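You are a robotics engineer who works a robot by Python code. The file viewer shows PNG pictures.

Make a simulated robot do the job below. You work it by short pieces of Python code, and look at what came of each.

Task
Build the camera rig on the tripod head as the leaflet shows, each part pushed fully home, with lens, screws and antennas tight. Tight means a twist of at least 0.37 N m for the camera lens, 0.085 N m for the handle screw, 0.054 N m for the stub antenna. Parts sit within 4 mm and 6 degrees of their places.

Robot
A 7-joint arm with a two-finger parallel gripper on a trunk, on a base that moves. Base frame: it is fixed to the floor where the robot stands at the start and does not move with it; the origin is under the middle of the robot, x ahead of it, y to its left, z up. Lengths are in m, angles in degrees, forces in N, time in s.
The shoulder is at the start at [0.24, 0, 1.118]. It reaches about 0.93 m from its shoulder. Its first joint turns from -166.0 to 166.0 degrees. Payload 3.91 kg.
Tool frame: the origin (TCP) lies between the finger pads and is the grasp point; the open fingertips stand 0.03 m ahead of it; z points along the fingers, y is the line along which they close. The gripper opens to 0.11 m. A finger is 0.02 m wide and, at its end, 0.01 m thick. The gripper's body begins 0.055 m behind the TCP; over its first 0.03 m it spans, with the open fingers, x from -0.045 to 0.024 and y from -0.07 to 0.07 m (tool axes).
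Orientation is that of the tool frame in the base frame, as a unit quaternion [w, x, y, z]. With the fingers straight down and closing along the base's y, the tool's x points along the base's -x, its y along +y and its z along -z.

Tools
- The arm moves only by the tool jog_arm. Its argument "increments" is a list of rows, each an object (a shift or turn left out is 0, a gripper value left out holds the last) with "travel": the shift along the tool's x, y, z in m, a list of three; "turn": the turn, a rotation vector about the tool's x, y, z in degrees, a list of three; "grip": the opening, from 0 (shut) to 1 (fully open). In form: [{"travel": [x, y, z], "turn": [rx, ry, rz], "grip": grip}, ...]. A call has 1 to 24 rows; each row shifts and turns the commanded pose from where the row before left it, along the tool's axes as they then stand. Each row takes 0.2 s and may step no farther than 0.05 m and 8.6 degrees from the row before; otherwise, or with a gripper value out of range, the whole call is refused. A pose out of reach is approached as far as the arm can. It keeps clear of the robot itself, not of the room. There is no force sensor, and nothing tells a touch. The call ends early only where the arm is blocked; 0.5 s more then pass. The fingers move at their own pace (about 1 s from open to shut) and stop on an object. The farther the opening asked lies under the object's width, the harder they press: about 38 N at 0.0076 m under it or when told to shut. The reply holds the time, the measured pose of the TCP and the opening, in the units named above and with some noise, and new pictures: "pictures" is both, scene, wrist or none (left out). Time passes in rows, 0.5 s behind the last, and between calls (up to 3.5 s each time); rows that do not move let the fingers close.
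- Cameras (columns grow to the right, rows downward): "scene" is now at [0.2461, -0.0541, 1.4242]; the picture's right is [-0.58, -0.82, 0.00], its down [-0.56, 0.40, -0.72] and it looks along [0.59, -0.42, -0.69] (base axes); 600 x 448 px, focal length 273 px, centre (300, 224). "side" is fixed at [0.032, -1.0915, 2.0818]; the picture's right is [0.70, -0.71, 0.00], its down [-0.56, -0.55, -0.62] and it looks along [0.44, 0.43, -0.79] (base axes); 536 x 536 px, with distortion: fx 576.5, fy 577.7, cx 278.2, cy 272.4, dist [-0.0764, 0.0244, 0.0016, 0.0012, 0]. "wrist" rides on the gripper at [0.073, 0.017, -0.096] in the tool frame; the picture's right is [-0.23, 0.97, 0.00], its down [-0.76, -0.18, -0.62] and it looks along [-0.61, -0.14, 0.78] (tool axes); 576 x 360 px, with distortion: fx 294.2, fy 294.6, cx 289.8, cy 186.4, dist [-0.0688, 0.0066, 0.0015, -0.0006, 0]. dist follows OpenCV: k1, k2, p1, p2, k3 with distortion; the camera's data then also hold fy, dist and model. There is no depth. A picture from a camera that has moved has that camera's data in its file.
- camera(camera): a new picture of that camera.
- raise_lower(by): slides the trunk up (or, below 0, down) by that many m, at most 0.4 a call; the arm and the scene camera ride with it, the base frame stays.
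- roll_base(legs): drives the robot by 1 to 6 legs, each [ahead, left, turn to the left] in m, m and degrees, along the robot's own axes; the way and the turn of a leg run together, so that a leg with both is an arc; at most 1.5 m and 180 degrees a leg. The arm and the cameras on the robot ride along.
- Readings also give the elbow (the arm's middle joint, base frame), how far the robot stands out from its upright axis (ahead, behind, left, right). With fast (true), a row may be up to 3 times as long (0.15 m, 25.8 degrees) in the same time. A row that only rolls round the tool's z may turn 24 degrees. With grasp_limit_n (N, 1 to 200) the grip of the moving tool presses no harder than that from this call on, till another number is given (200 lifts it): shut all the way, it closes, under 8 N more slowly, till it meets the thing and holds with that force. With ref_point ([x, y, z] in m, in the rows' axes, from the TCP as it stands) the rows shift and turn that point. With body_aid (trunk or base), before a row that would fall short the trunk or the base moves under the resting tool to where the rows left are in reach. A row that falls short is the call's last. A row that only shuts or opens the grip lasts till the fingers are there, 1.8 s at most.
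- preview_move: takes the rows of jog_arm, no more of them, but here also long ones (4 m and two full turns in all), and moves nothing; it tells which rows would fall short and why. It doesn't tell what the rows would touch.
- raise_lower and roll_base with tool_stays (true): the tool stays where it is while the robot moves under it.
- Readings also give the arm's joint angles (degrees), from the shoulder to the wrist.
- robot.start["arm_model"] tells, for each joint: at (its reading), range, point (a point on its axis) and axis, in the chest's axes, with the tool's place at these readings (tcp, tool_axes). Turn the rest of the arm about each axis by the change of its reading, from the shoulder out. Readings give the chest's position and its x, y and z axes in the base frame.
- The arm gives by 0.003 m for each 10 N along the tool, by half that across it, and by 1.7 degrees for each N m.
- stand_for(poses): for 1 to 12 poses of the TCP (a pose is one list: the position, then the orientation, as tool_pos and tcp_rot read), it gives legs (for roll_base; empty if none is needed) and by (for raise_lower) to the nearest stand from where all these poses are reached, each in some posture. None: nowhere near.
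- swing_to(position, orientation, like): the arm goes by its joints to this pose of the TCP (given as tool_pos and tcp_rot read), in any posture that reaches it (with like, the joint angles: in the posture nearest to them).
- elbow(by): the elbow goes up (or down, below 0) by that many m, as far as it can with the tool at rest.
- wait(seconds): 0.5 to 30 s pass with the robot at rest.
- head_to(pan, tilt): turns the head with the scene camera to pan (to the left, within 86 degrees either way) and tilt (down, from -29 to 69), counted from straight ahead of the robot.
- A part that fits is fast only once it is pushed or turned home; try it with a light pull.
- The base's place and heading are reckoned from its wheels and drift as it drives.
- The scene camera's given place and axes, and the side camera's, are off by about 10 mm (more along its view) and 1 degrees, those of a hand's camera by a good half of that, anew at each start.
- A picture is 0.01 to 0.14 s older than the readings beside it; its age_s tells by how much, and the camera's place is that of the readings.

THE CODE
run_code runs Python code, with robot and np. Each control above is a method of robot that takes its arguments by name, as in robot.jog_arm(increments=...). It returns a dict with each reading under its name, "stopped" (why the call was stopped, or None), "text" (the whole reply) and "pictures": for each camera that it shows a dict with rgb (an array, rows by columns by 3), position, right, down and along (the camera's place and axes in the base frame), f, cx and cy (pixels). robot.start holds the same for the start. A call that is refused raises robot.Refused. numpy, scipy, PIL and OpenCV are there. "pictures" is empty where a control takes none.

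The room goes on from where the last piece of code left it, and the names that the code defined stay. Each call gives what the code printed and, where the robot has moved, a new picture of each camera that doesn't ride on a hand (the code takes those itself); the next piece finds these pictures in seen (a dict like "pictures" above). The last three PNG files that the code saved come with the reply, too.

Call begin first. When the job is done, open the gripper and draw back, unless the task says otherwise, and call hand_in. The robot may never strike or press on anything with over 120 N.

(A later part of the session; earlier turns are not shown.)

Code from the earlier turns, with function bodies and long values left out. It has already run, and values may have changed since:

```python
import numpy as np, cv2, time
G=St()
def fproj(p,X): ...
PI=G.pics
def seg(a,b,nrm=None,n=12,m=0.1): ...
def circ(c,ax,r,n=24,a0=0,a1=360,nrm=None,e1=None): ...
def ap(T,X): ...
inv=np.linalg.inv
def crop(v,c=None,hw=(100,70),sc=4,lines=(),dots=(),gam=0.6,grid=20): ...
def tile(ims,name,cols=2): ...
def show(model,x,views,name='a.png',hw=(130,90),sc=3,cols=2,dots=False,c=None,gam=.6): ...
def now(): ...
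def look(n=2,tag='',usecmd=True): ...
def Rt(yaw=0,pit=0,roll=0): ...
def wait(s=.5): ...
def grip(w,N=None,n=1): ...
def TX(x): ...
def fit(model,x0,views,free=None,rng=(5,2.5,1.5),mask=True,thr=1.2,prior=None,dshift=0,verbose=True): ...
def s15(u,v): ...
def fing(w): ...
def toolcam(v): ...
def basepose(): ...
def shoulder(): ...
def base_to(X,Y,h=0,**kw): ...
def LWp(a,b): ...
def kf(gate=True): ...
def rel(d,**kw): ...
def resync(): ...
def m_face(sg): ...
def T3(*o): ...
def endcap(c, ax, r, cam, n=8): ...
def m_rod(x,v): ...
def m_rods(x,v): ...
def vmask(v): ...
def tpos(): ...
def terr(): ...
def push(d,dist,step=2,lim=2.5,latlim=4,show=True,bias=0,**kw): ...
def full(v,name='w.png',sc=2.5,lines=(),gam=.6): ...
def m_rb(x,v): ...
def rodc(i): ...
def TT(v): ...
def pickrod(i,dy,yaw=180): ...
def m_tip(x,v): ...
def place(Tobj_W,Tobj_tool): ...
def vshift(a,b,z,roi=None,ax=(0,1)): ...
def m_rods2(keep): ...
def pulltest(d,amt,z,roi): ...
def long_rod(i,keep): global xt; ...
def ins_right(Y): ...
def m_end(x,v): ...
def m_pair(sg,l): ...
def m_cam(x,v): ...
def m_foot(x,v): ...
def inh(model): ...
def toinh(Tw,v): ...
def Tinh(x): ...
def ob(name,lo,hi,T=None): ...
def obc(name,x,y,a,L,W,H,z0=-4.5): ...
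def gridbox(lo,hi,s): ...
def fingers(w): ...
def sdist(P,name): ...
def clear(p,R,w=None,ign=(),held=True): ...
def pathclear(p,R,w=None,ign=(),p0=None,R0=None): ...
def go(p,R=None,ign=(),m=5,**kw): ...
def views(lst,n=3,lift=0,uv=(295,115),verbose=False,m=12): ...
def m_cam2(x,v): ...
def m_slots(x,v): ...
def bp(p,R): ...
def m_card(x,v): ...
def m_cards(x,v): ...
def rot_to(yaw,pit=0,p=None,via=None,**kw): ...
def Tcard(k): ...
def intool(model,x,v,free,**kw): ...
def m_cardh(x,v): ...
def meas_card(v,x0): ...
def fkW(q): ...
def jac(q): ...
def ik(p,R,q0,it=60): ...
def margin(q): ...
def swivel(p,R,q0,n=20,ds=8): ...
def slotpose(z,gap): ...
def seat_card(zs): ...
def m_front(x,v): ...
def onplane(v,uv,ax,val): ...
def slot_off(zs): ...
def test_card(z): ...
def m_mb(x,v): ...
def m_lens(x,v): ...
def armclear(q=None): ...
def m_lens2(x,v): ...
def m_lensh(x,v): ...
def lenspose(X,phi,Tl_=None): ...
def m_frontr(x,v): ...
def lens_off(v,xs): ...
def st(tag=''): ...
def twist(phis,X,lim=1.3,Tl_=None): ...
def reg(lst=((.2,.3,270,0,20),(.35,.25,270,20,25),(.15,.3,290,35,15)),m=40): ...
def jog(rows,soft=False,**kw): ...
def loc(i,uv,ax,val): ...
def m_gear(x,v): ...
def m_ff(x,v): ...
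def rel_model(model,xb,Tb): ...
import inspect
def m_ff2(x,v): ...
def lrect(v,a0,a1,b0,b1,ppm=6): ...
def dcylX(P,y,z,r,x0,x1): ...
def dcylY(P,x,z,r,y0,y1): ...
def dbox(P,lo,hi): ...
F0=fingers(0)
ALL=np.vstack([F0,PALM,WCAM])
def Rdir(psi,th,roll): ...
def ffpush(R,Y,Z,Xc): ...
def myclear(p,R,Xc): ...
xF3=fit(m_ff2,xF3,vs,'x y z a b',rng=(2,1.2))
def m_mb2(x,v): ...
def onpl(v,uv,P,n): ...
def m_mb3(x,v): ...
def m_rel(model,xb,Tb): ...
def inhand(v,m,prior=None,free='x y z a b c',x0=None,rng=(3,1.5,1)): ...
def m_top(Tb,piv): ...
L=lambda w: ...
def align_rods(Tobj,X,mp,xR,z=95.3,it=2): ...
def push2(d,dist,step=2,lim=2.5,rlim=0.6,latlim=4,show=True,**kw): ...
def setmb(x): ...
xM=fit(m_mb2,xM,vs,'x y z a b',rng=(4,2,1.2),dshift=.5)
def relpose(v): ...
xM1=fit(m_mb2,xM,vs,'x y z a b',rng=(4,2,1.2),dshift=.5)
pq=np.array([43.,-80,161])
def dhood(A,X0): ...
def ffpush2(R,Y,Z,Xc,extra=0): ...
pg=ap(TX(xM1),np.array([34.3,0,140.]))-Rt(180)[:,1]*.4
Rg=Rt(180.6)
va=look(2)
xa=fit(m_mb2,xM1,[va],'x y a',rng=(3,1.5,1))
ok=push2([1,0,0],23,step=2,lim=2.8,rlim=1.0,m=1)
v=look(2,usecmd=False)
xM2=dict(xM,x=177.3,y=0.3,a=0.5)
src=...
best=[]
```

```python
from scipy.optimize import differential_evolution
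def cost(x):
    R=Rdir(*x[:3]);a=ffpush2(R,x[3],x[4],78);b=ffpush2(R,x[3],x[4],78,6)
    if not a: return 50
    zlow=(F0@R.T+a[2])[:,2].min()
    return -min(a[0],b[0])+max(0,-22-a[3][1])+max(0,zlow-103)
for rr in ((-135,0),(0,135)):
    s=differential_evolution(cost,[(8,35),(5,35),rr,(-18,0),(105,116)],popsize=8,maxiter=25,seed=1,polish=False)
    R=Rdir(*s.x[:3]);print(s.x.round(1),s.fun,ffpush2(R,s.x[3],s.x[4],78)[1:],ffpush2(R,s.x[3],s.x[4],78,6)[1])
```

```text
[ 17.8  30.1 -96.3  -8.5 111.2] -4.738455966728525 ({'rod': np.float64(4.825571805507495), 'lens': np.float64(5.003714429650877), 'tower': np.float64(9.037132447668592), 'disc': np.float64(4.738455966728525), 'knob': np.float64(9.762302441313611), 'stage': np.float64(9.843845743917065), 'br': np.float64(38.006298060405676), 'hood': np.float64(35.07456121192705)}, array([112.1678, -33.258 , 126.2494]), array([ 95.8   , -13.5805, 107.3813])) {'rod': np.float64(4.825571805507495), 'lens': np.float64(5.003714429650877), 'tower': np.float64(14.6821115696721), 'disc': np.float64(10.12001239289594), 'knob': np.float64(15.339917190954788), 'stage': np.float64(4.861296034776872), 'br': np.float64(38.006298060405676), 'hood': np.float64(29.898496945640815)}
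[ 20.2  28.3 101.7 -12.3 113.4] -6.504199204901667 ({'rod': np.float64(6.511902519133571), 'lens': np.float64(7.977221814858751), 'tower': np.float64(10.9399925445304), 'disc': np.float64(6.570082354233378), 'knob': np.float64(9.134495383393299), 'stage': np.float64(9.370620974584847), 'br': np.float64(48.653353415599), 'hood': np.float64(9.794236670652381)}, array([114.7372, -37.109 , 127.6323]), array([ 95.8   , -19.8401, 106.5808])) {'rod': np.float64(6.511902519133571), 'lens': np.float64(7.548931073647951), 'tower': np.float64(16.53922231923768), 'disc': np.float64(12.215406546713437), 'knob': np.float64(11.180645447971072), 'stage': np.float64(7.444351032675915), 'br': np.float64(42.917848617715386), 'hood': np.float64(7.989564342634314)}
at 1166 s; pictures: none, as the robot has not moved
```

```python
Rp=Rdir(20.2,28.3,101.7);a=ffpush2(Rp,-12.3,112.6,78,6.5);pp=a[2];print(a[0],pp)
def myc(p,R):
    A=ALL@R.T+p;Xc=81
    d=dict(rod=min(dcylX(A,s*30,95.5,7.5,59,216) for s in(1,-1)),lens=min(dcylX(A,0,168.3,30,55,135),dcylX(A,0,168.3,32.5,135,154)),tower=dbox(A,[Xc-14,-61,82],[Xc+16,-46,160]),disc=dcylY(A,Xc+2,140.3,25.5,-68,-61),knob=dcylY(A,Xc+2,140.3,19,-86,-68),stage=dbox(A,[177,-57.5,110],[204,57.5,220.3]),hood=dhood(A,177))
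    k=min(d,key=d.get);return k,round(d[k],1)
print([myc(pp-Rp[:,2]*s,Rp) for s in range(0,100,10)])
go([170,-150,300],Rt(150));grip(0,N=30);go([170,-150,300],Rt(100))
pa=pp-Rp[:,2]*80
go(pa+[0,-20,60],Rp);st();go(pa,Rp);st()
IG='lens lensf ffb fft ffk rodRn rodRf ring mbs mbh'
go(pp,ign=IG,step=10);wait();st()
v0=look(2)
ok=push2([-1,0,0],18,step=1,lim=5.5,rlim=1.5,ign=IG);print(ok)
v=look(3,usecmd=False);tile([crop(w,(270,130),(150,110),3) for w in (v0,v)],'a.png')
```

```text
5.7768823354946175 [121.2429 -37.0897 126.8226]
[('rod', np.float64(5.8)), ('rod', np.float64(5.8)), ('stage', np.float64(8.0)), ('disc', np.float64(9.7)), ('disc', np.float64(10.1)), ('disc', np.float64(10.1)), ('disc', np.float64(12.2)), ('disc', np.float64(16.7)), ('disc', np.float64(23.8)), ('knob', np.float64(29.5))]
 t 1174.8 p [ 146.2 -126.1  225. ] err [ 0.6 -2.6  0.2] [ 0.  -0.1  0.3] w 0.3 q [  5. 113. 113. 117. 119. 108. -38.] elb [ -95. -195.  493.] (178, 'fore', 'battery')
 t 1175.9 p [ 146.5 -103.7  165.4] err [ 0.9 -0.5  0.6] [-0.  -0.1  0.2] w 0.3 q [  7. 107. 119. 112. 125. 104. -39.] elb [ -85. -186.  457.] (116, 'fore', 'battery')
 t 1178.7 p [122.1 -37.3 126.9] err [ 0.8 -0.2  0.1] [-0.1  0.   0.2] w 0.3 q [  3. 105. 125. 106. 131.  96. -36.] elb [-108. -177.  438.] (69, 'fore', 'battery')
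s 1.0 at [119.3 -37.2 127.1] lag -1.0 lat [ 0.  -0.1  0.3] drot [-0.  -0.1  0.1] w 0.3
s 2.0 at [119.  -36.8 126.4] lag -0.2 lat [ 0.   0.3 -0.5] drot [ 0.  -0.1 -0. ] w 0.3
s 3.0 at [117.7 -38.4 125.9] lag -0.5 lat [ 0.  -1.3 -0.9] drot [ 0.  -0.1 -0. ] w 0.3
s 4.0 at [117.3 -36.8 127. ] lag 0.1 lat [0.  0.3 0.2] drot [ 0.1 -0.1  0.1] w 0.3
s 5.0 at [116.4 -37.9 127.7] lag 0.1 lat [ 0.  -0.8  0.9] drot [ 0.  -0.   0.1] w 0.3
s 6.0 at [115.1 -37.7 127.3] lag -0.2 lat [ 0.  -0.6  0.5] drot [ 0.1 -0.1  0. ] w 0.3
s 7.0 at [114.1 -38.  127.2] lag -0.2 lat [ 0.  -0.9  0.3] drot [ 0.   0.2 -0.3] w 0.3
s 8.0 at [114.1 -38.1 127.6] lag 0.9 lat [ 0.  -1.   0.8] drot [ 0.1  0.2 -0.3] w 0.3
s 9.0 at [113.1 -38.  127.8] lag 0.8 lat [ 0.  -0.9  0.9] drot [ 0.1  0.1 -0.4] w 0.3
s 10.0 at [112.9 -37.9 127.8] lag 1.7 lat [ 0.  -0.9  1. ] drot [ 0.1  0.1 -0.4] w 0.3
s 11.0 at [112.6 -38.  127.8] lag 2.4 lat [ 0.  -0.9  1. ] drot [ 0.2  0.  -0.5] w 0.3
s 12.0 at [113.2 -37.8 128.2] lag 3.9 lat [ 0.  -0.7  1.3] drot [ 0.2 -0.1 -0.6] w 0.3
s 13.0 at [113.1 -38.6 128.1] lag 4.9 lat [ 0.  -1.5  1.2] drot [ 0.1 -0.3 -0.9] w 0.3
s 14.0 at [112.8 -38.1 128.7] lag 5.5 lat [ 0.  -1.   1.9] drot [ 0.2 -0.4 -0.9] w 0.3
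False
at 1186 s; pictures: scene, side, a.png
```

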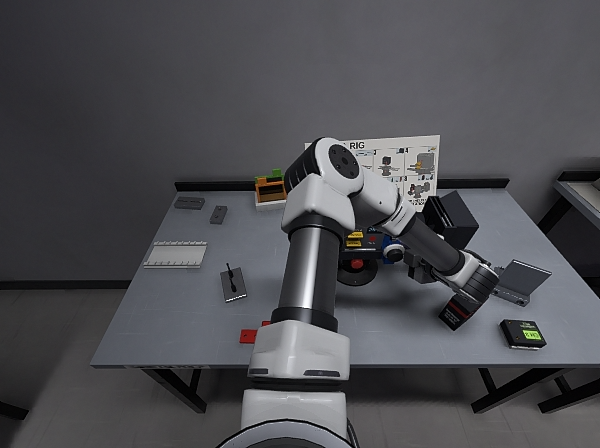

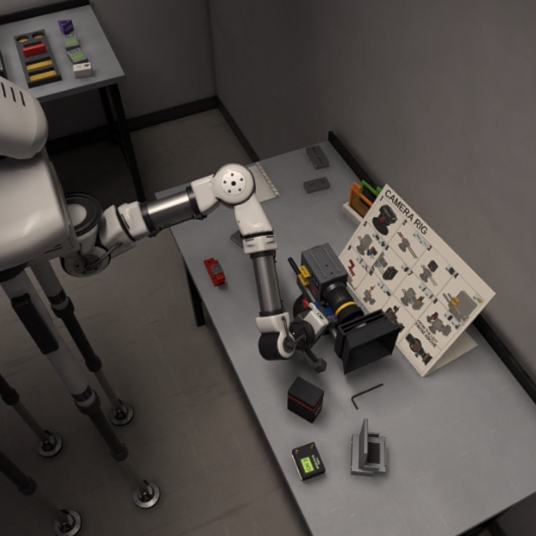

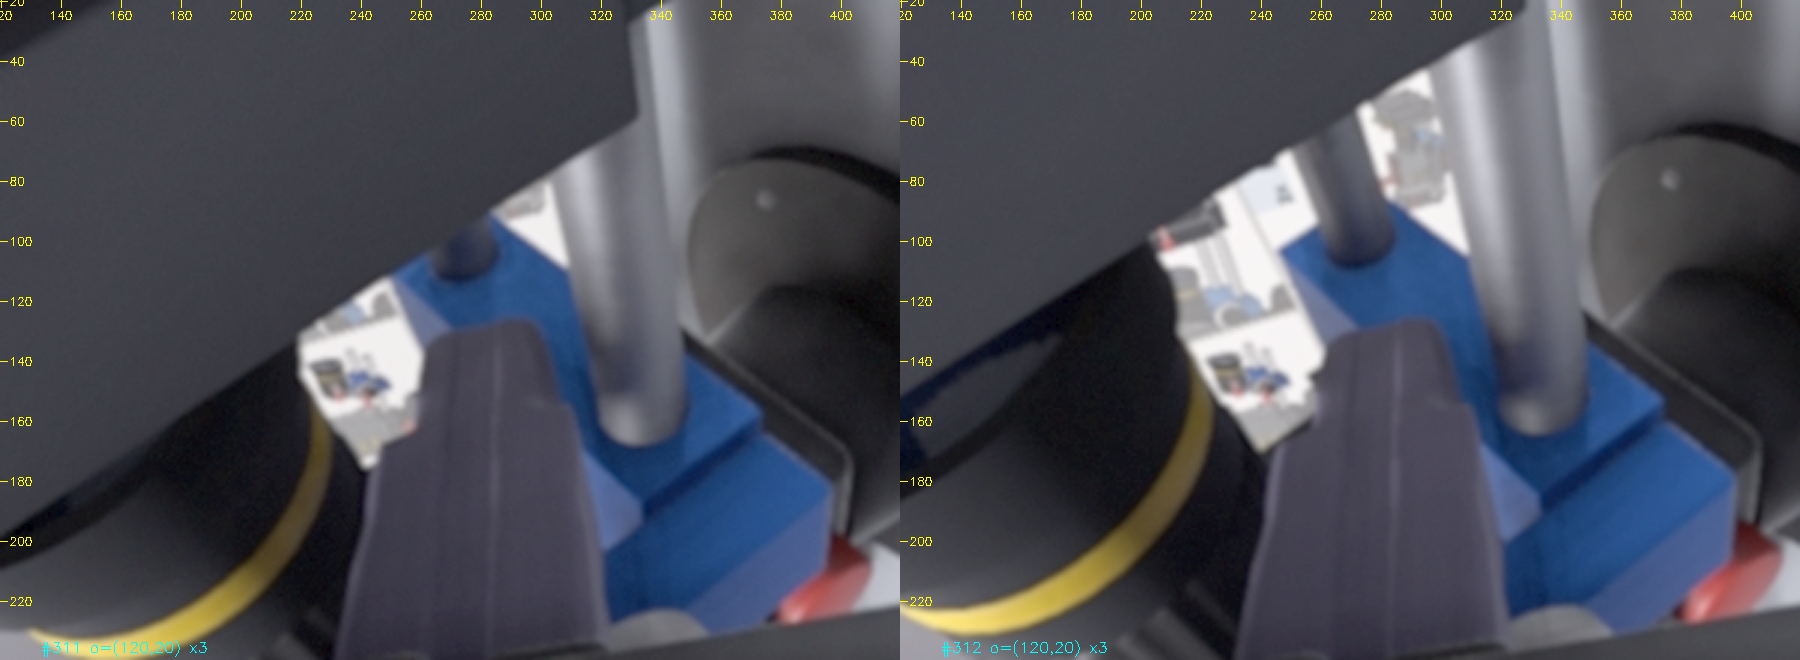

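```python
go(pp+[-3,0,0],ign=IG,step=5,free=False);go(pp+[-2,0,0]-Rp[:,2]*85,ign=IG,step=12)
go(pa+[0,-20,60],Rp);go([130,-160,260],Rt(60,10));grip(70,N=200)
vs=views([(0,50,190,[62,-45,95]),(0,20,190,[65,-45,100])],n=3,verbose=True)
tile([crop(w,[62,-45,97],(60,45),7.5,gam=.6) for w in (PI[267],PI[266],vs[0],vs[1])],'a.png')
xF4=fit(m_ff2,xF3,vs,'x a b',rng=(2,1.2));fit(m_ff2,xF3,[PI[266],PI[267]],'x a b',rng=(2,1.2));
```

```text
d=222 t 1198.4 p [  64.1 -134.6  146.9] err [-1.  -0.4 -0.2] [-0.1 -0.1  0. ] w 70.2 q [-17. 109. 115. 136. 138.  87.  50.] elb [-228. -190.  468.] (175, 'fore', 'ffk')
d=246 t 1200.5 p [  66.4 -113.4  207. ] err [ 0.1 -0.5  0.1] [-0.3 -0.1 -0.1] w 70.2 q [-28. 108.  94. 121.  97.  78.  85.] elb [-289. -209.  471.] (173, 'fore', 'body')
fit n [60, 91] med 0.43 x=79.55(0.11) a=-1.40(0.12) b=0.57(0.15)
fit n [89, 82] med 0.50 x=79.17(0.10) a=-0.86(0.12) b=0.02(0.15)
at 1200 s; pictures: scene, side, a.png
```

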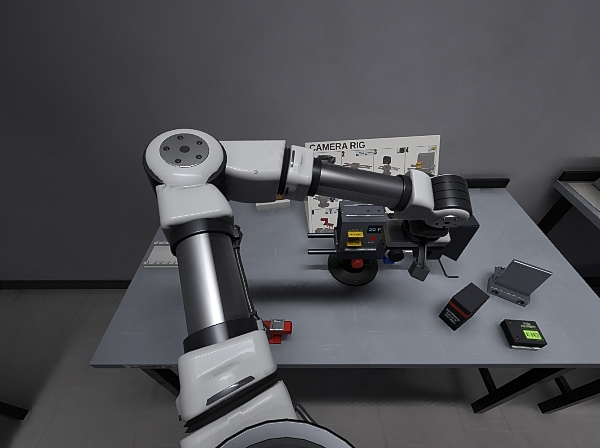

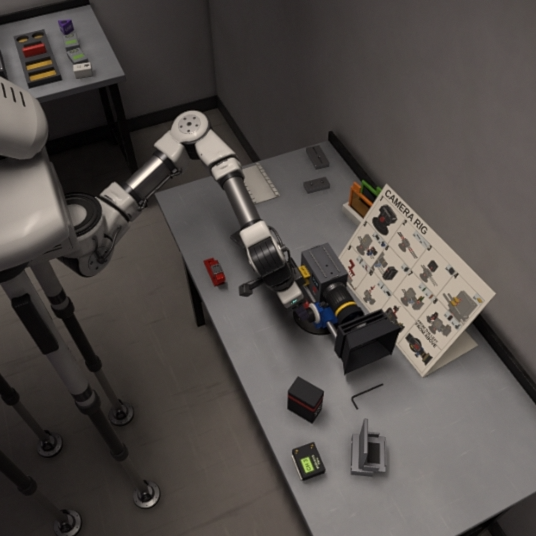

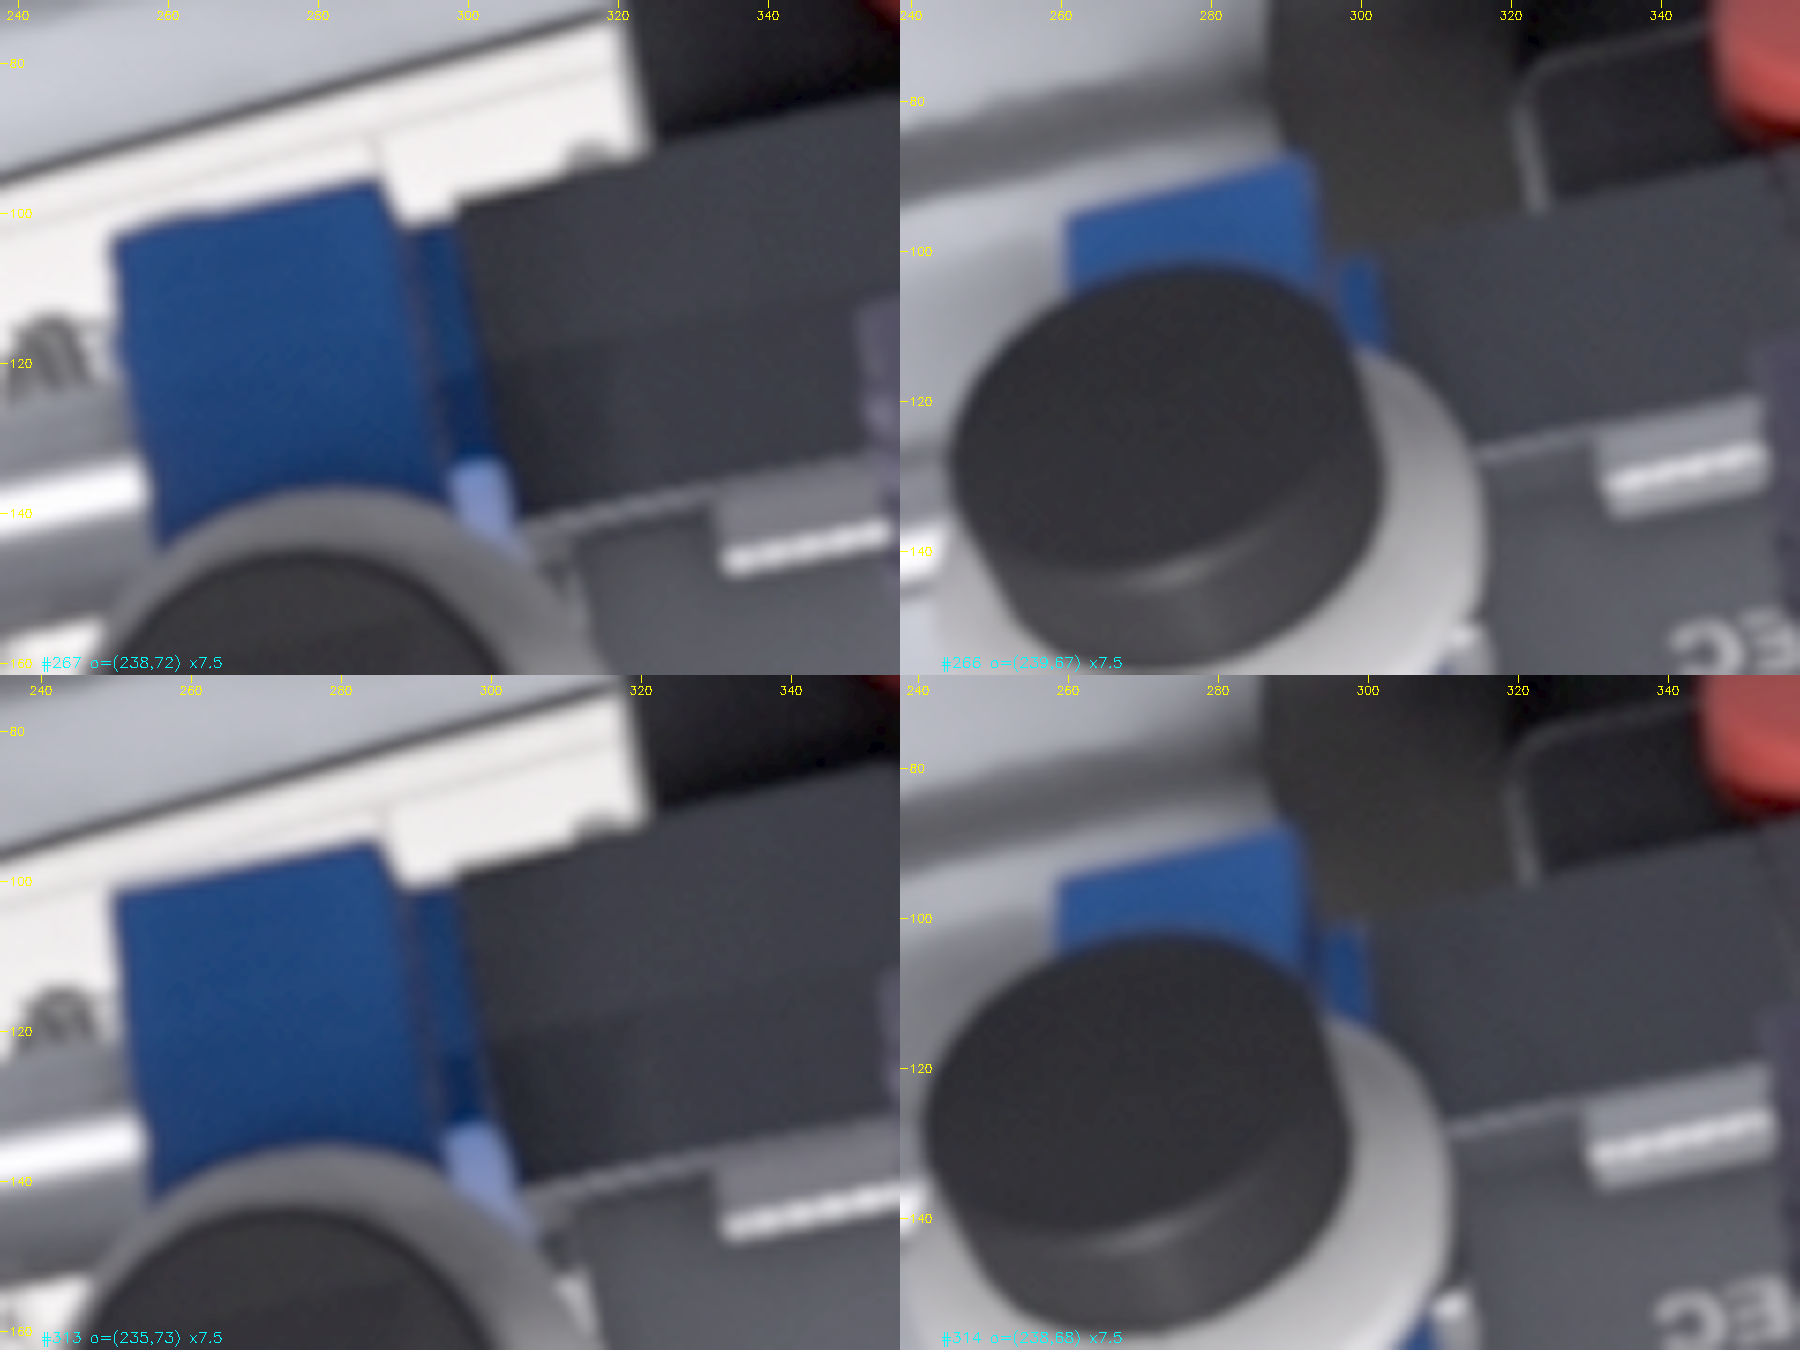

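```python
def m_ff3(x,v):
    def ef(cam):
        g=x['Tt']/2;h=x['T']/2
        E=[circ([0,x['yk'],x['zk']],[0,-1,0],x['rk'],28)]
        e=circ([0,x['yd'],x['zk']],[0,-1,0],x['rd'],36);E+=[e]
        E+=[seg([s*g,x['y1'],-x['hb']],[s*g,x['y1'],12],n=6) for s in(1,-1) if s*cam[0]<10]+[seg([-g,x['y1'],-x['hb']],[g,x['y1'],-x['hb']],n=6)]
        return E
    return TX(x),ef
x0=dict(xF3,x=77.6,y=0.2,z=95.4,a=0,b=0,c=0,yk=-84,zk=44.7,rk=18.5,yd=-67,rd=25.5)
S1=[PI[i] for i in (265,266,267,268)]
x1=fit(m_ff3,x0,S1,'x yk zk rk yd rd Tt hb y1',rng=(5,3,1.5));x1=fit(m_ff3,x1,S1,'x yk zk rk yd rd Tt hb y1 a b',rng=(1.5,1),dshift=.4)
x2=fit(m_ff3,x1,vs,'x a b',rng=(4,2,1),dshift=.4)
x3=fit(m_ff3,dict(x1,x=95),[PI[i] for i in (259,260)],'x a b',rng=(4,2,1),dshift=.4)
ims=[]
for x,w in ((x1,S1[1]),(x1,S1[2]),(x2,vs[1]),(x2,vs[0])):
    T,ef=m_ff3(x,w);ims.append(crop(w,(280,150),(75,70),6,[fproj(w,ap(T,e['line'])) for e in ef(ap(inv(T),w['position']))]))
tile(ims,'a.png')
```

```text
fit n [59, 54, 72, 68] med 0.50 x=77.58(0.07) yk=-82.24(0.16) zk=43.19(0.07) rk=18.54(0.08) yd=-65.60(0.16) rd=26.31(0.07) Tt=25.75(0.46) hb=11.60(0.19) y1=-61.21(0.31)
fit n [58, 57, 74, 65] med 0.26 x=78.04(0.53) yk=-82.13(0.65) zk=42.98(0.40) rk=18.60(0.10) yd=-65.55(0.67) rd=26.13(0.11) Tt=27.24(0.75) hb=12.03(0.57) y1=-60.89(0.78) a=-0.37(0.31) b=0.28(0.38)
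 shifts [[-0.3, 0.3, 0.1], [0.1, -1.5, 1.5], [-0.2, 0.2, -0.4], [0.8, -0.1, -0.2]]
fit n [73, 51] med 0.34 x=78.98(0.65) a=-0.95(0.45) b=1.90(0.26)
 shifts [[0.3, 0.0, 1.5], [-0.3, 1.0, -0.2]]
fit n [47, 63] med 0.30 x=94.46(1.22) a=-0.67(0.45) b=0.08(0.28)
 shifts [[0.7, -0.1, -0.2], [-0.7, 1.4, -1.7]]
at 1200 s; pictures: a.png
```

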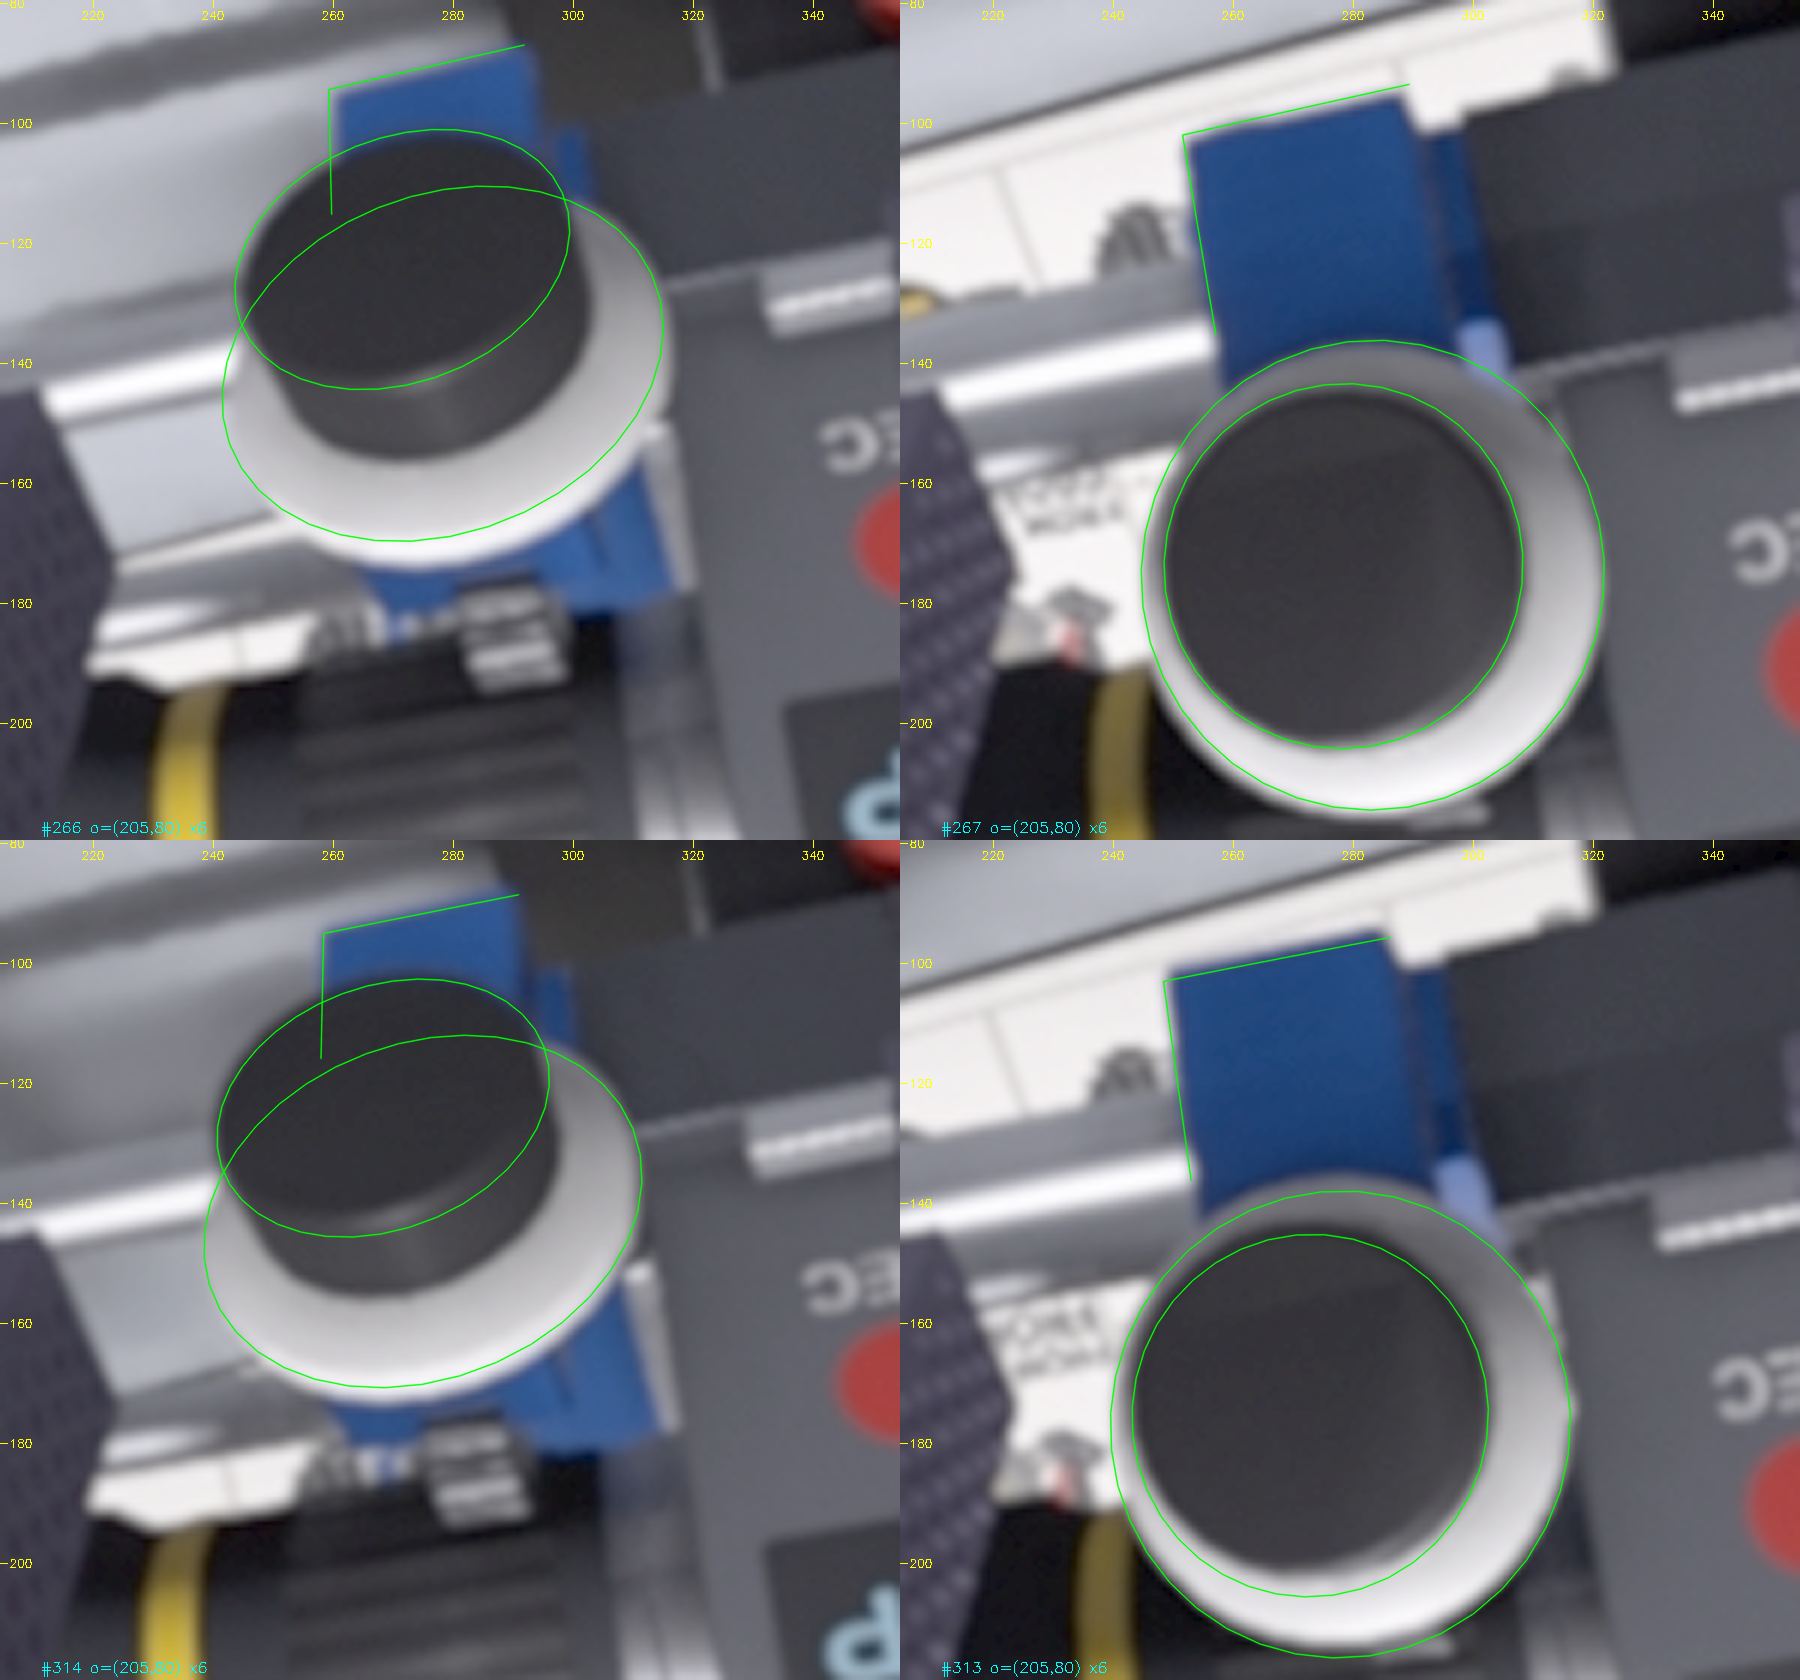

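```python
go([100,-120,310],Rt(60,0));go([200,-20,320],Rt(180));grip(84,N=200)
pg=ap(TX(xM2),np.array([34.3,0,141.5]))-Rt(180)[:,1]*.4;Rg=Rt(180.2)
go(pg+[0,0,70],Rg);go(pg,m=2,step=12);wait();st()
va=look(2);xa=fit(m_mb2,xM2,[va],'x y a',rng=(3,1.5,1));t=(inv(TT(va))@TX(xa))[:3,3];print(t)
G.ign=('mbs','mbh')
go(G.p+Rg[:,1]*(t[1]+34.3-0.4),step=3)
grip(0,N=6,n=3);wait(.5);grip(0,N=200,n=2);st()
ok=push2([-1,0,0],18,step=3,lim=2.8,rlim=1.0,m=1)
if ok: ok=push2([-1,0,0],12,step=1,lim=2.5,rlim=1.0,m=1)
v=look(2,usecmd=False);xb=fit(m_mb2,dict(xa,x=xa['x']+(v['tp']-va['tp'])[0]),[v],'x y a',rng=(3,1.5,1));full(v)
```

```text
t 1211.2 p [211.9   0.2 236.7] err [ 0.1 -0.4  0.7] [-0.1  0.1  0.2] w 84.2 q [  4. 105. 103.  63.  70.  86. -65.] elb [ -98. -182.  453.] (147, 'fore', 'mbh')
fit n [49] med 0.29 x=176.95(0.12) y=-0.30(0.12) a=0.18(0.21)
[ -0.119  -34.5795 141.548 ]
 t 1215.0 p [210.2   1.  235.9] err [-1.   0.4 -0.1] [-0.2 -0.   0.3] w 68.6 q [  4. 105. 103.  63.  70.  86. -65.] elb [-100. -182.  453.] (147, 'fore', 'mbh')
s 3.0 at [207.3   1.  235.6] lag -0.8 lat [ 0.   0.4 -0.4] drot [ 0.  -0.2  0. ] w 68.6
s 6.0 at [204.4   0.7 234.9] lag -0.8 lat [ 0.   0.1 -1.1] drot [ 0.1 -0.2  0. ] w 68.6
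s 9.0 at [203.1   0.4 236. ] lag 1.0 lat [ 0.  -0.2  0. ] drot [ 0.2 -0.5 -0.1] w 68.6
s 12.0 at [197.1   0.8 238.6] lag -2.1 lat [0.  0.2 2.6] drot [0.1 0.1 0. ] w 69.3
s 15.0 at [195.2   0.9 235.6] lag -0.9 lat [ 0.   0.3 -0.4] drot [-0.1 -0.1 -0. ] w 68.9
s 18.0 at [191.2   0.8 235.1] lag -1.9 lat [ 0.   0.2 -0.9] drot [ 0.  -0.2 -0. ] w 68.9
s 1.0 at [191.1   0.8 235.9] lag -1.0 lat [ 0.   0.2 -0.1] drot [-0.   0.1  0.1] w 68.9
s 2.0 at [190.4   1.  235.2] lag -0.7 lat [ 0.   0.4 -0.8] drot [-0.   0.1 -0.1] w 68.9
s 3.0 at [189.1   1.7 234.9] lag -1.1 lat [ 0.   1.1 -1.1] drot [-0.   0.1 -0.1] w 68.9
s 4.0 at [188.2   1.3 234.6] lag -0.9 lat [ 0.   0.7 -1.4] drot [ 0.1 -0.  -0.1] w 68.9
s 5.0 at [188.1   1.4 234.7] lag -0.0 lat [ 0.   0.8 -1.3] drot [ 0.  -0.1 -0.1] w 68.9
s 6.0 at [187.3   0.3 235.7] lag 0.1 lat [ 0.  -0.3 -0.3] drot [ 0.1 -0.4 -0.2] w 68.9
s 7.0 at [187.1   0.3 235.7] lag 1.0 lat [ 0.  -0.3 -0.3] drot [ 0.1 -0.5 -0.2] w 68.9
s 8.0 at [186.6   0.9 236.2] lag 1.5 lat [0.  0.3 0.2] drot [ 0.  -0.6 -0.4] w 68.9
s 9.0 at [187.5  -0.2 235. ] lag 3.4 lat [ 0.  -0.8 -1. ] drot [ 0.1 -0.9 -0.3] w 68.9
fit n [62] med 0.35 x=153.95(0.07) y=-0.14(0.08) a=0.94(0.12)
at 1222 s; pictures: scene, side, w.png
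```

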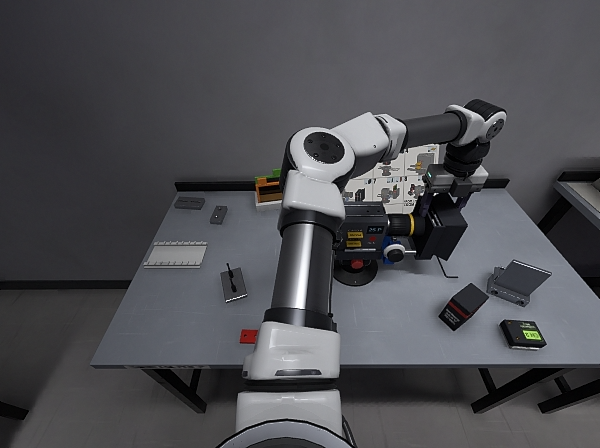

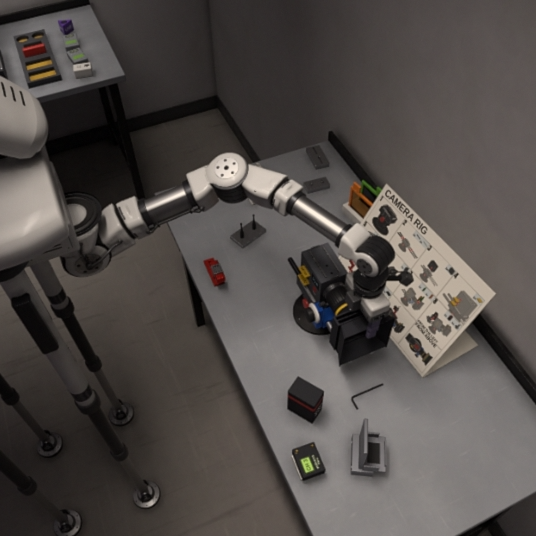

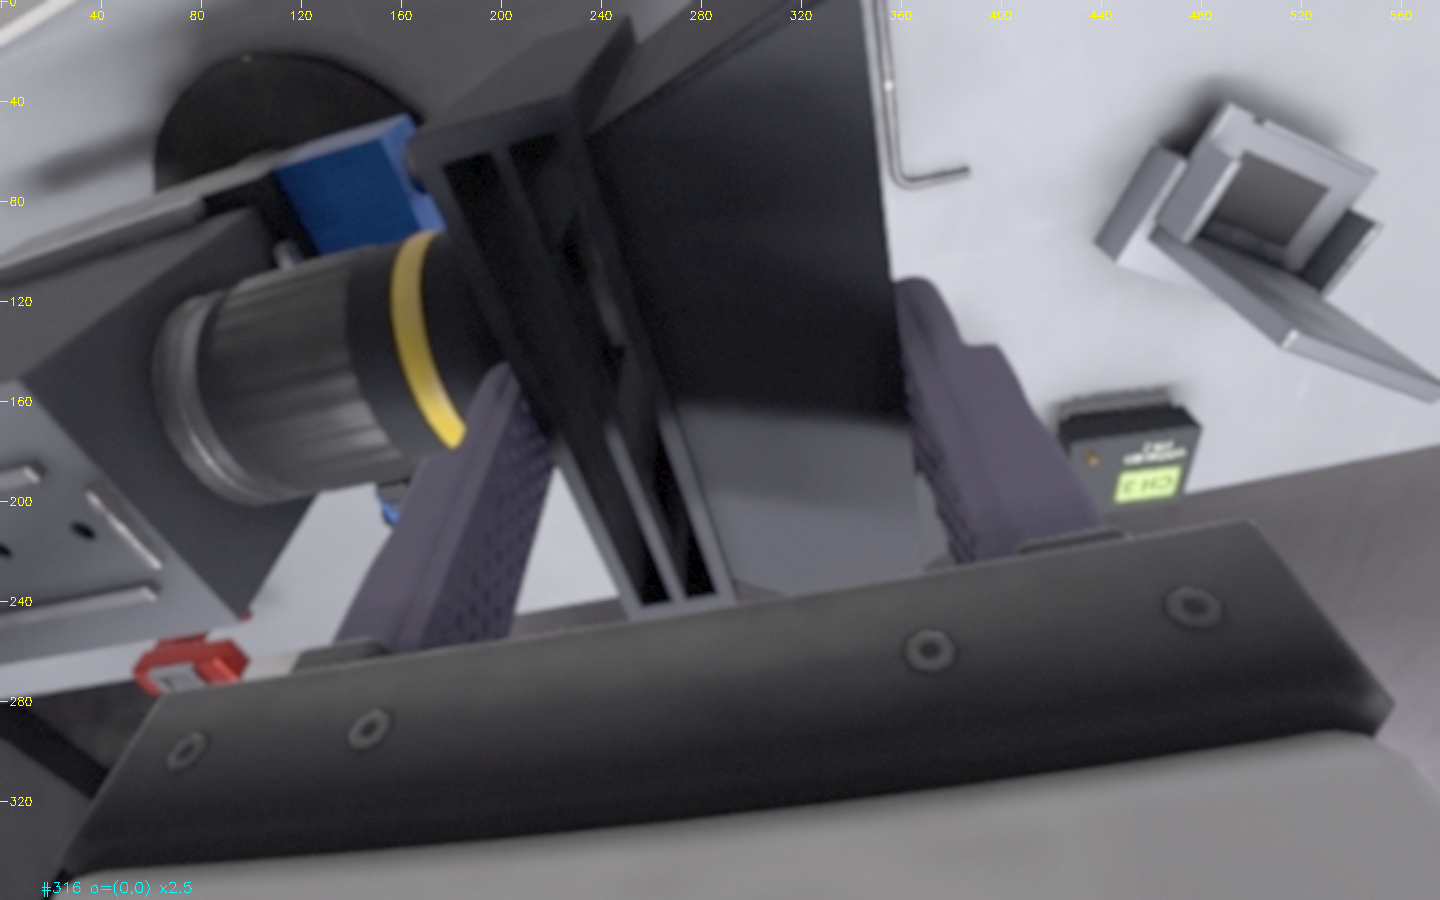

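```python
rel([2.5,0,0],free=False,m=1);grip(80,N=200,n=3);wait();G.ign=()
xM3=dict(xM,x=153,y=0.3,a=0);setmb(xM3)
rel([0,0,30],m=1,step=8);rel([0,0,50],m=1)
go([290,-90,290],Rt(200,-10));grip(0,N=30)
Rp=Rdir(40,32,0);tip=Rp[:,2]*30;P=F0@Rp.T-tip+[0,6,112];m=(P[:,2]>108)&(P[:,2]<112);dx=221.7-P[m,0].min();pp=-tip+[dx+5,6,112]
print(pp,clear(pp,Rp,0,ign=('fing:mbh',)))
go(pp-Rp[:,2]*50+[5,0,25],Rp);st();go(pp,m=0,step=12);wait();st()
ok=push2([-1,0,0],18,step=1,lim=6,rlim=1.3,ign='mbh mbs');print(ok)
go(pp+[3,0,0],ign='mbh mbs',step=4,free=False);go(G.p-Rp[:,2]*50+[5,0,25],m=0)
go([270,-100,270],Rt(215,-20));go([230,-60,310],Rt(180,0));grip(90,N=200)
vs=views([(180,0,220,[160,0,215]),(180,-25,220,[156,-20,200]),(90,0,220,[165,0,220])],n=3)
xM=fit(m_mb2,xM,vs,'x y z a b',rng=(4,2,1.2),dshift=.5);setmb(xM)
show(m_mb2,xM,vs,hw=(150,100),sc=3,gam=.45)
```

```text
[250.0326 -13.4893 127.8976] [(np.float64(12.2), 'palm', 'mbh'), (np.float64(18.9), 'palm', 'battery'), (np.float64(22.1), 'fing', 'rodRn')]
 t 1232.0 p [280.2 -45.4 178.7] err [-1.9  0.5 -0.6] [-0.3  0.1  0.3] w 0.1 q [  35.  104.  131.   60.  102.  100. -129.] elb [  68. -253.  426.] (119, 'fore', 'bpup')
 t 1234.2 p [249.  -12.6 127.7] err [-0.9  0.8 -0.2] [-0.3  0.1  0.2] w 0.1 q [  30.   97.  129.   60.  109.   97. -130.] elb [  47. -233.  395.] (66, 'fore', 'mbh')
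s 1.0 at [249.1 -13.5 126.6] lag 0.1 lat [ 0.   0.  -1.2] drot [ 0. -0. -0.] w 0.1
s 2.0 at [247.2 -13.5 127.2] lag -0.9 lat [ 0.  -0.  -0.7] drot [-0.  -0.  -0.1] w 0.1
s 3.0 at [246.4 -13.7 126.8] lag -0.6 lat [ 0.  -0.2 -1.1] drot [-0.  -0.  -0.1] w 0.1
s 4.0 at [244.7 -14.9 127.8] lag -1.3 lat [ 0.  -1.4 -0.1] drot [-0.1 -0.  -0.1] w 0.1
s 5.0 at [244.8 -15.4 126.9] lag -0.3 lat [ 0. -2. -1.] drot [-0.  -0.  -0.1] w 0.1
s 6.0 at [244.3 -15.5 126.9] lag 0.3 lat [ 0. -2. -1.] drot [-0.  -0.1 -0.1] w 0.1
s 7.0 at [242.6 -15.4 127.8] lag -0.4 lat [ 0.  -2.  -0.1] drot [-0.  -0.  -0.1] w 0.1
s 8.0 at [242.6 -15.5 127.7] lag 0.5 lat [ 0.  -2.  -0.2] drot [-0.  -0.1 -0.1] w 0.1
s 9.0 at [242.  -15.4 126.9] lag 0.9 lat [ 0.  -1.9 -1. ] drot [-0.1 -0.1 -0.3] w 0.1
s 10.0 at [242.8 -16.4 126.2] lag 2.7 lat [ 0.  -2.9 -1.7] drot [-0.1 -0.3 -0.3] w 0.1
s 11.0 at [241.  -15.9 126.1] lag 1.9 lat [ 0.  -2.4 -1.8] drot [-0.1 -0.3 -0.3] w 0.1
s 12.0 at [241.2 -15.3 126.8] lag 3.1 lat [ 0.  -1.9 -1.1] drot [-0.1 -0.5 -0.4] w 0.1
s 13.0 at [240.3 -15.8 126.1] lag 3.2 lat [ 0.  -2.4 -1.8] drot [-0.1 -0.5 -0.6] w 0.1
s 14.0 at [240.2 -15.8 126.2] lag 4.2 lat [ 0.  -2.4 -1.7] drot [-0.1 -0.6 -0.6] w 0.1
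s 15.0 at [239.7 -16.5 126.1] lag 4.6 lat [ 0.  -3.  -1.8] drot [-0.2 -0.6 -0.5] w 0.1
s 16.0 at [239.4 -16.7 125.9] lag 5.3 lat [ 0.  -3.2 -2. ] drot [-0.2 -0.7 -0.6] w 0.1
s 17.0 at [239.5 -17.7 125.9] lag 6.4 lat [ 0.  -4.2 -2. ] drot [-0.2 -0.8 -0.6] w 0.1
False
fit n [97, 55, 57] med 0.20 x=152.30(0.48) y=0.19(0.45) z=98.29(0.68) a=-0.02(0.08) b=1.16(0.12)
 shifts [[-0.3, 0.3, 6.0], [1.8, -1.8, -3.3], [-0.2, 0.1, -0.0]]
at 1256 s; pictures: scene, side, a.png
```

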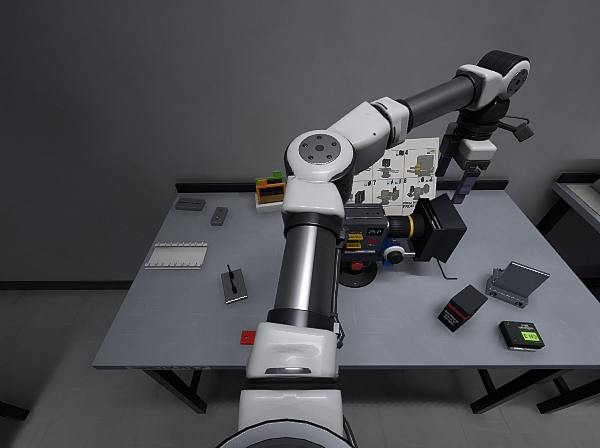

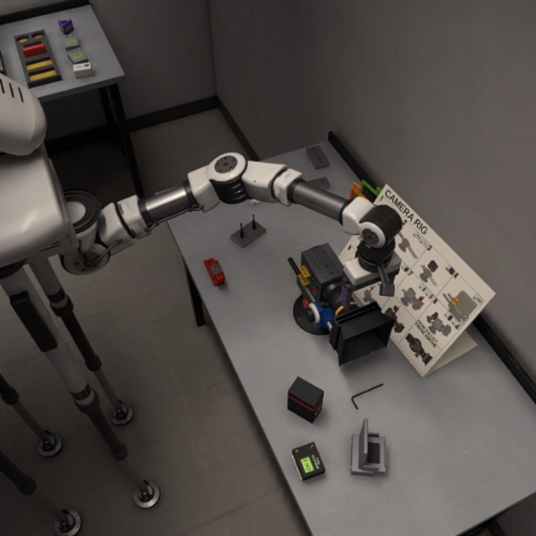

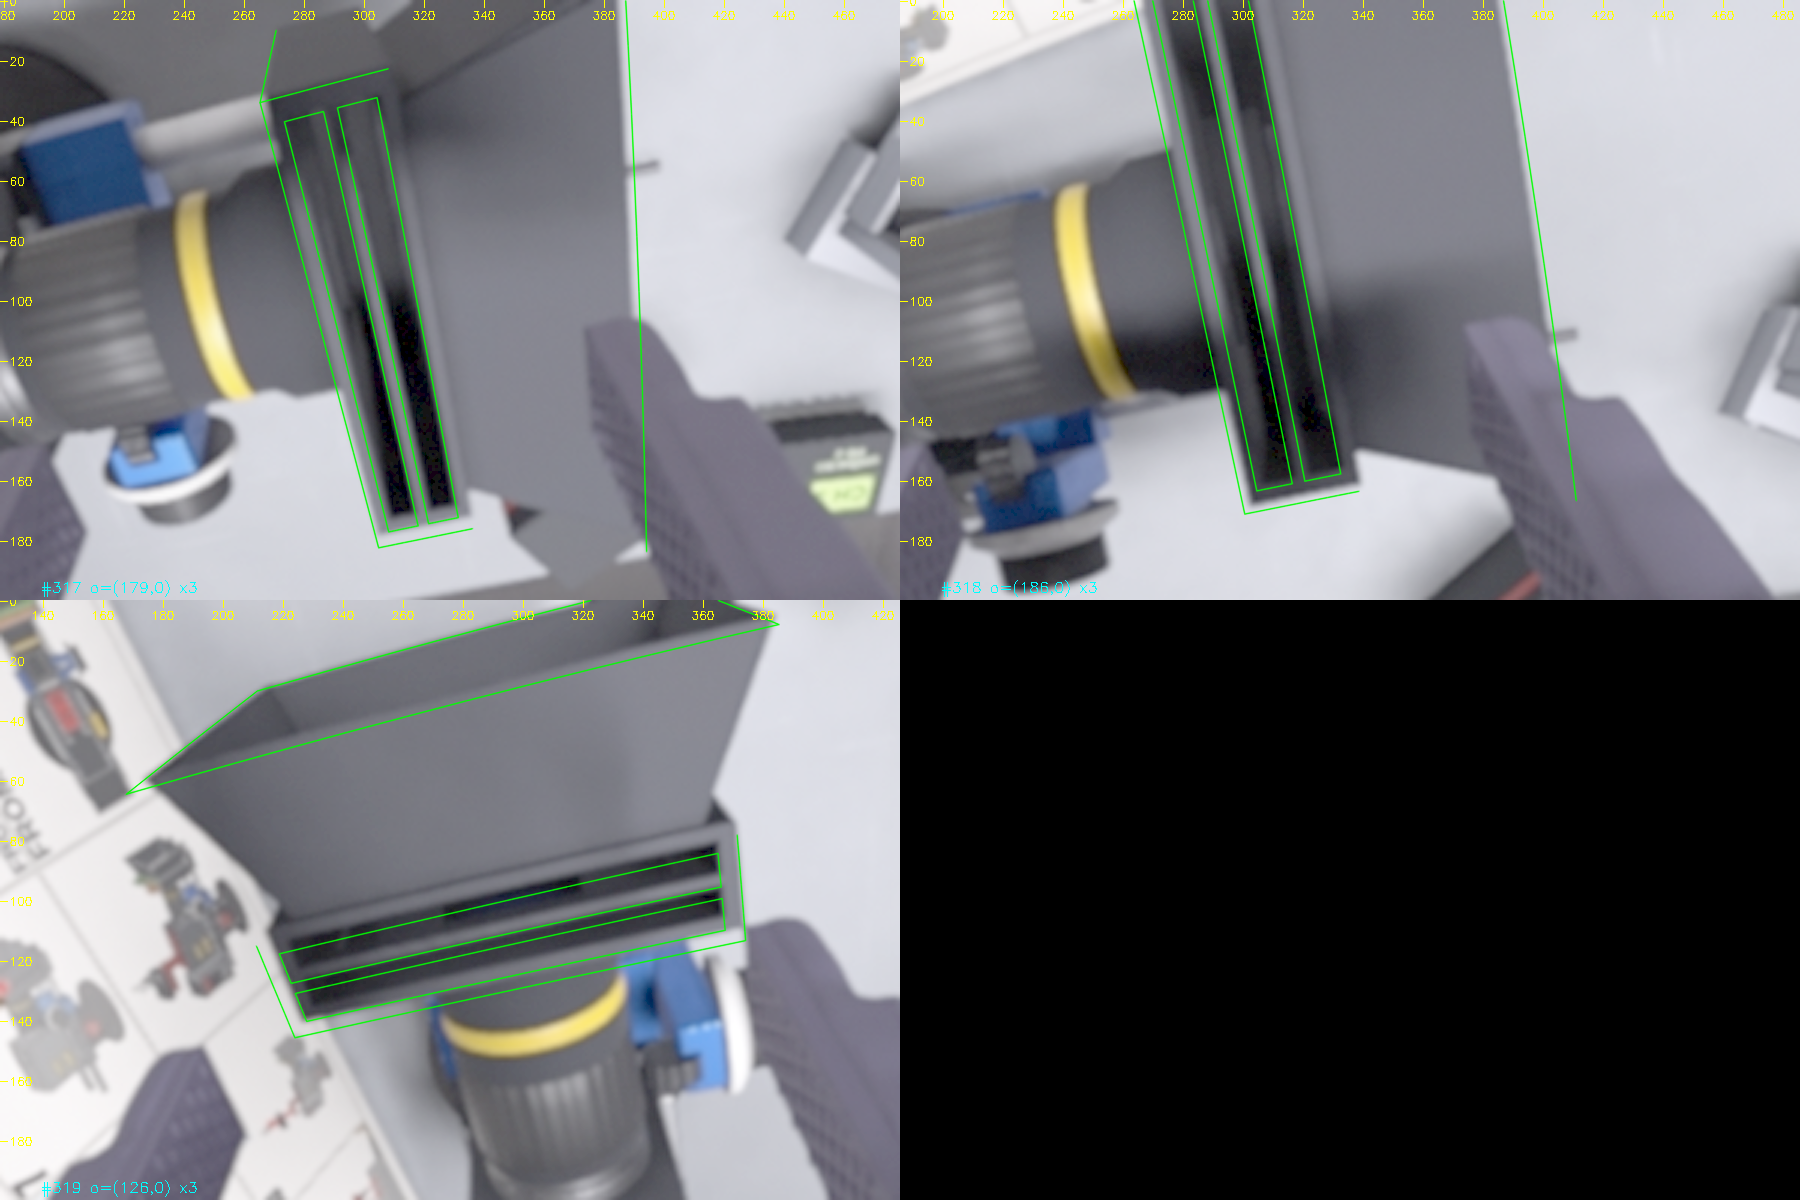

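```python
for b0,x0 in ((1.8,151.5),(2.5,151)):
    x=fit(m_mb2,dict(xM,x=x0,y=0.3,z=94.6,b=b0,a=0),vs,'x y z a b',rng=(3,2,1.2),dshift=.3)
xM=x;setmb(xM)
show(m_mb2,xM,vs,hw=(150,100),sc=3,gam=.45)
```

```text
fit n [97, 80, 116] med 0.15 x=151.81(0.29) y=-0.28(0.32) z=92.17(0.26) a=-0.11(0.06) b=1.64(0.07)
 shifts [[0.3, -0.0, -0.0], [-0.3, -0.7, 0.1], [0.0, 0.7, -0.1]]
fit n [97, 80, 116] med 0.15 x=151.81(0.29) y=-0.28(0.32) z=92.17(0.26) a=-0.11(0.06) b=1.64(0.07)
 shifts [[0.3, -0.0, 0.0], [-0.3, -0.7, 0.1], [0.0, 0.7, -0.1]]
at 1256 s; pictures: a.png
```

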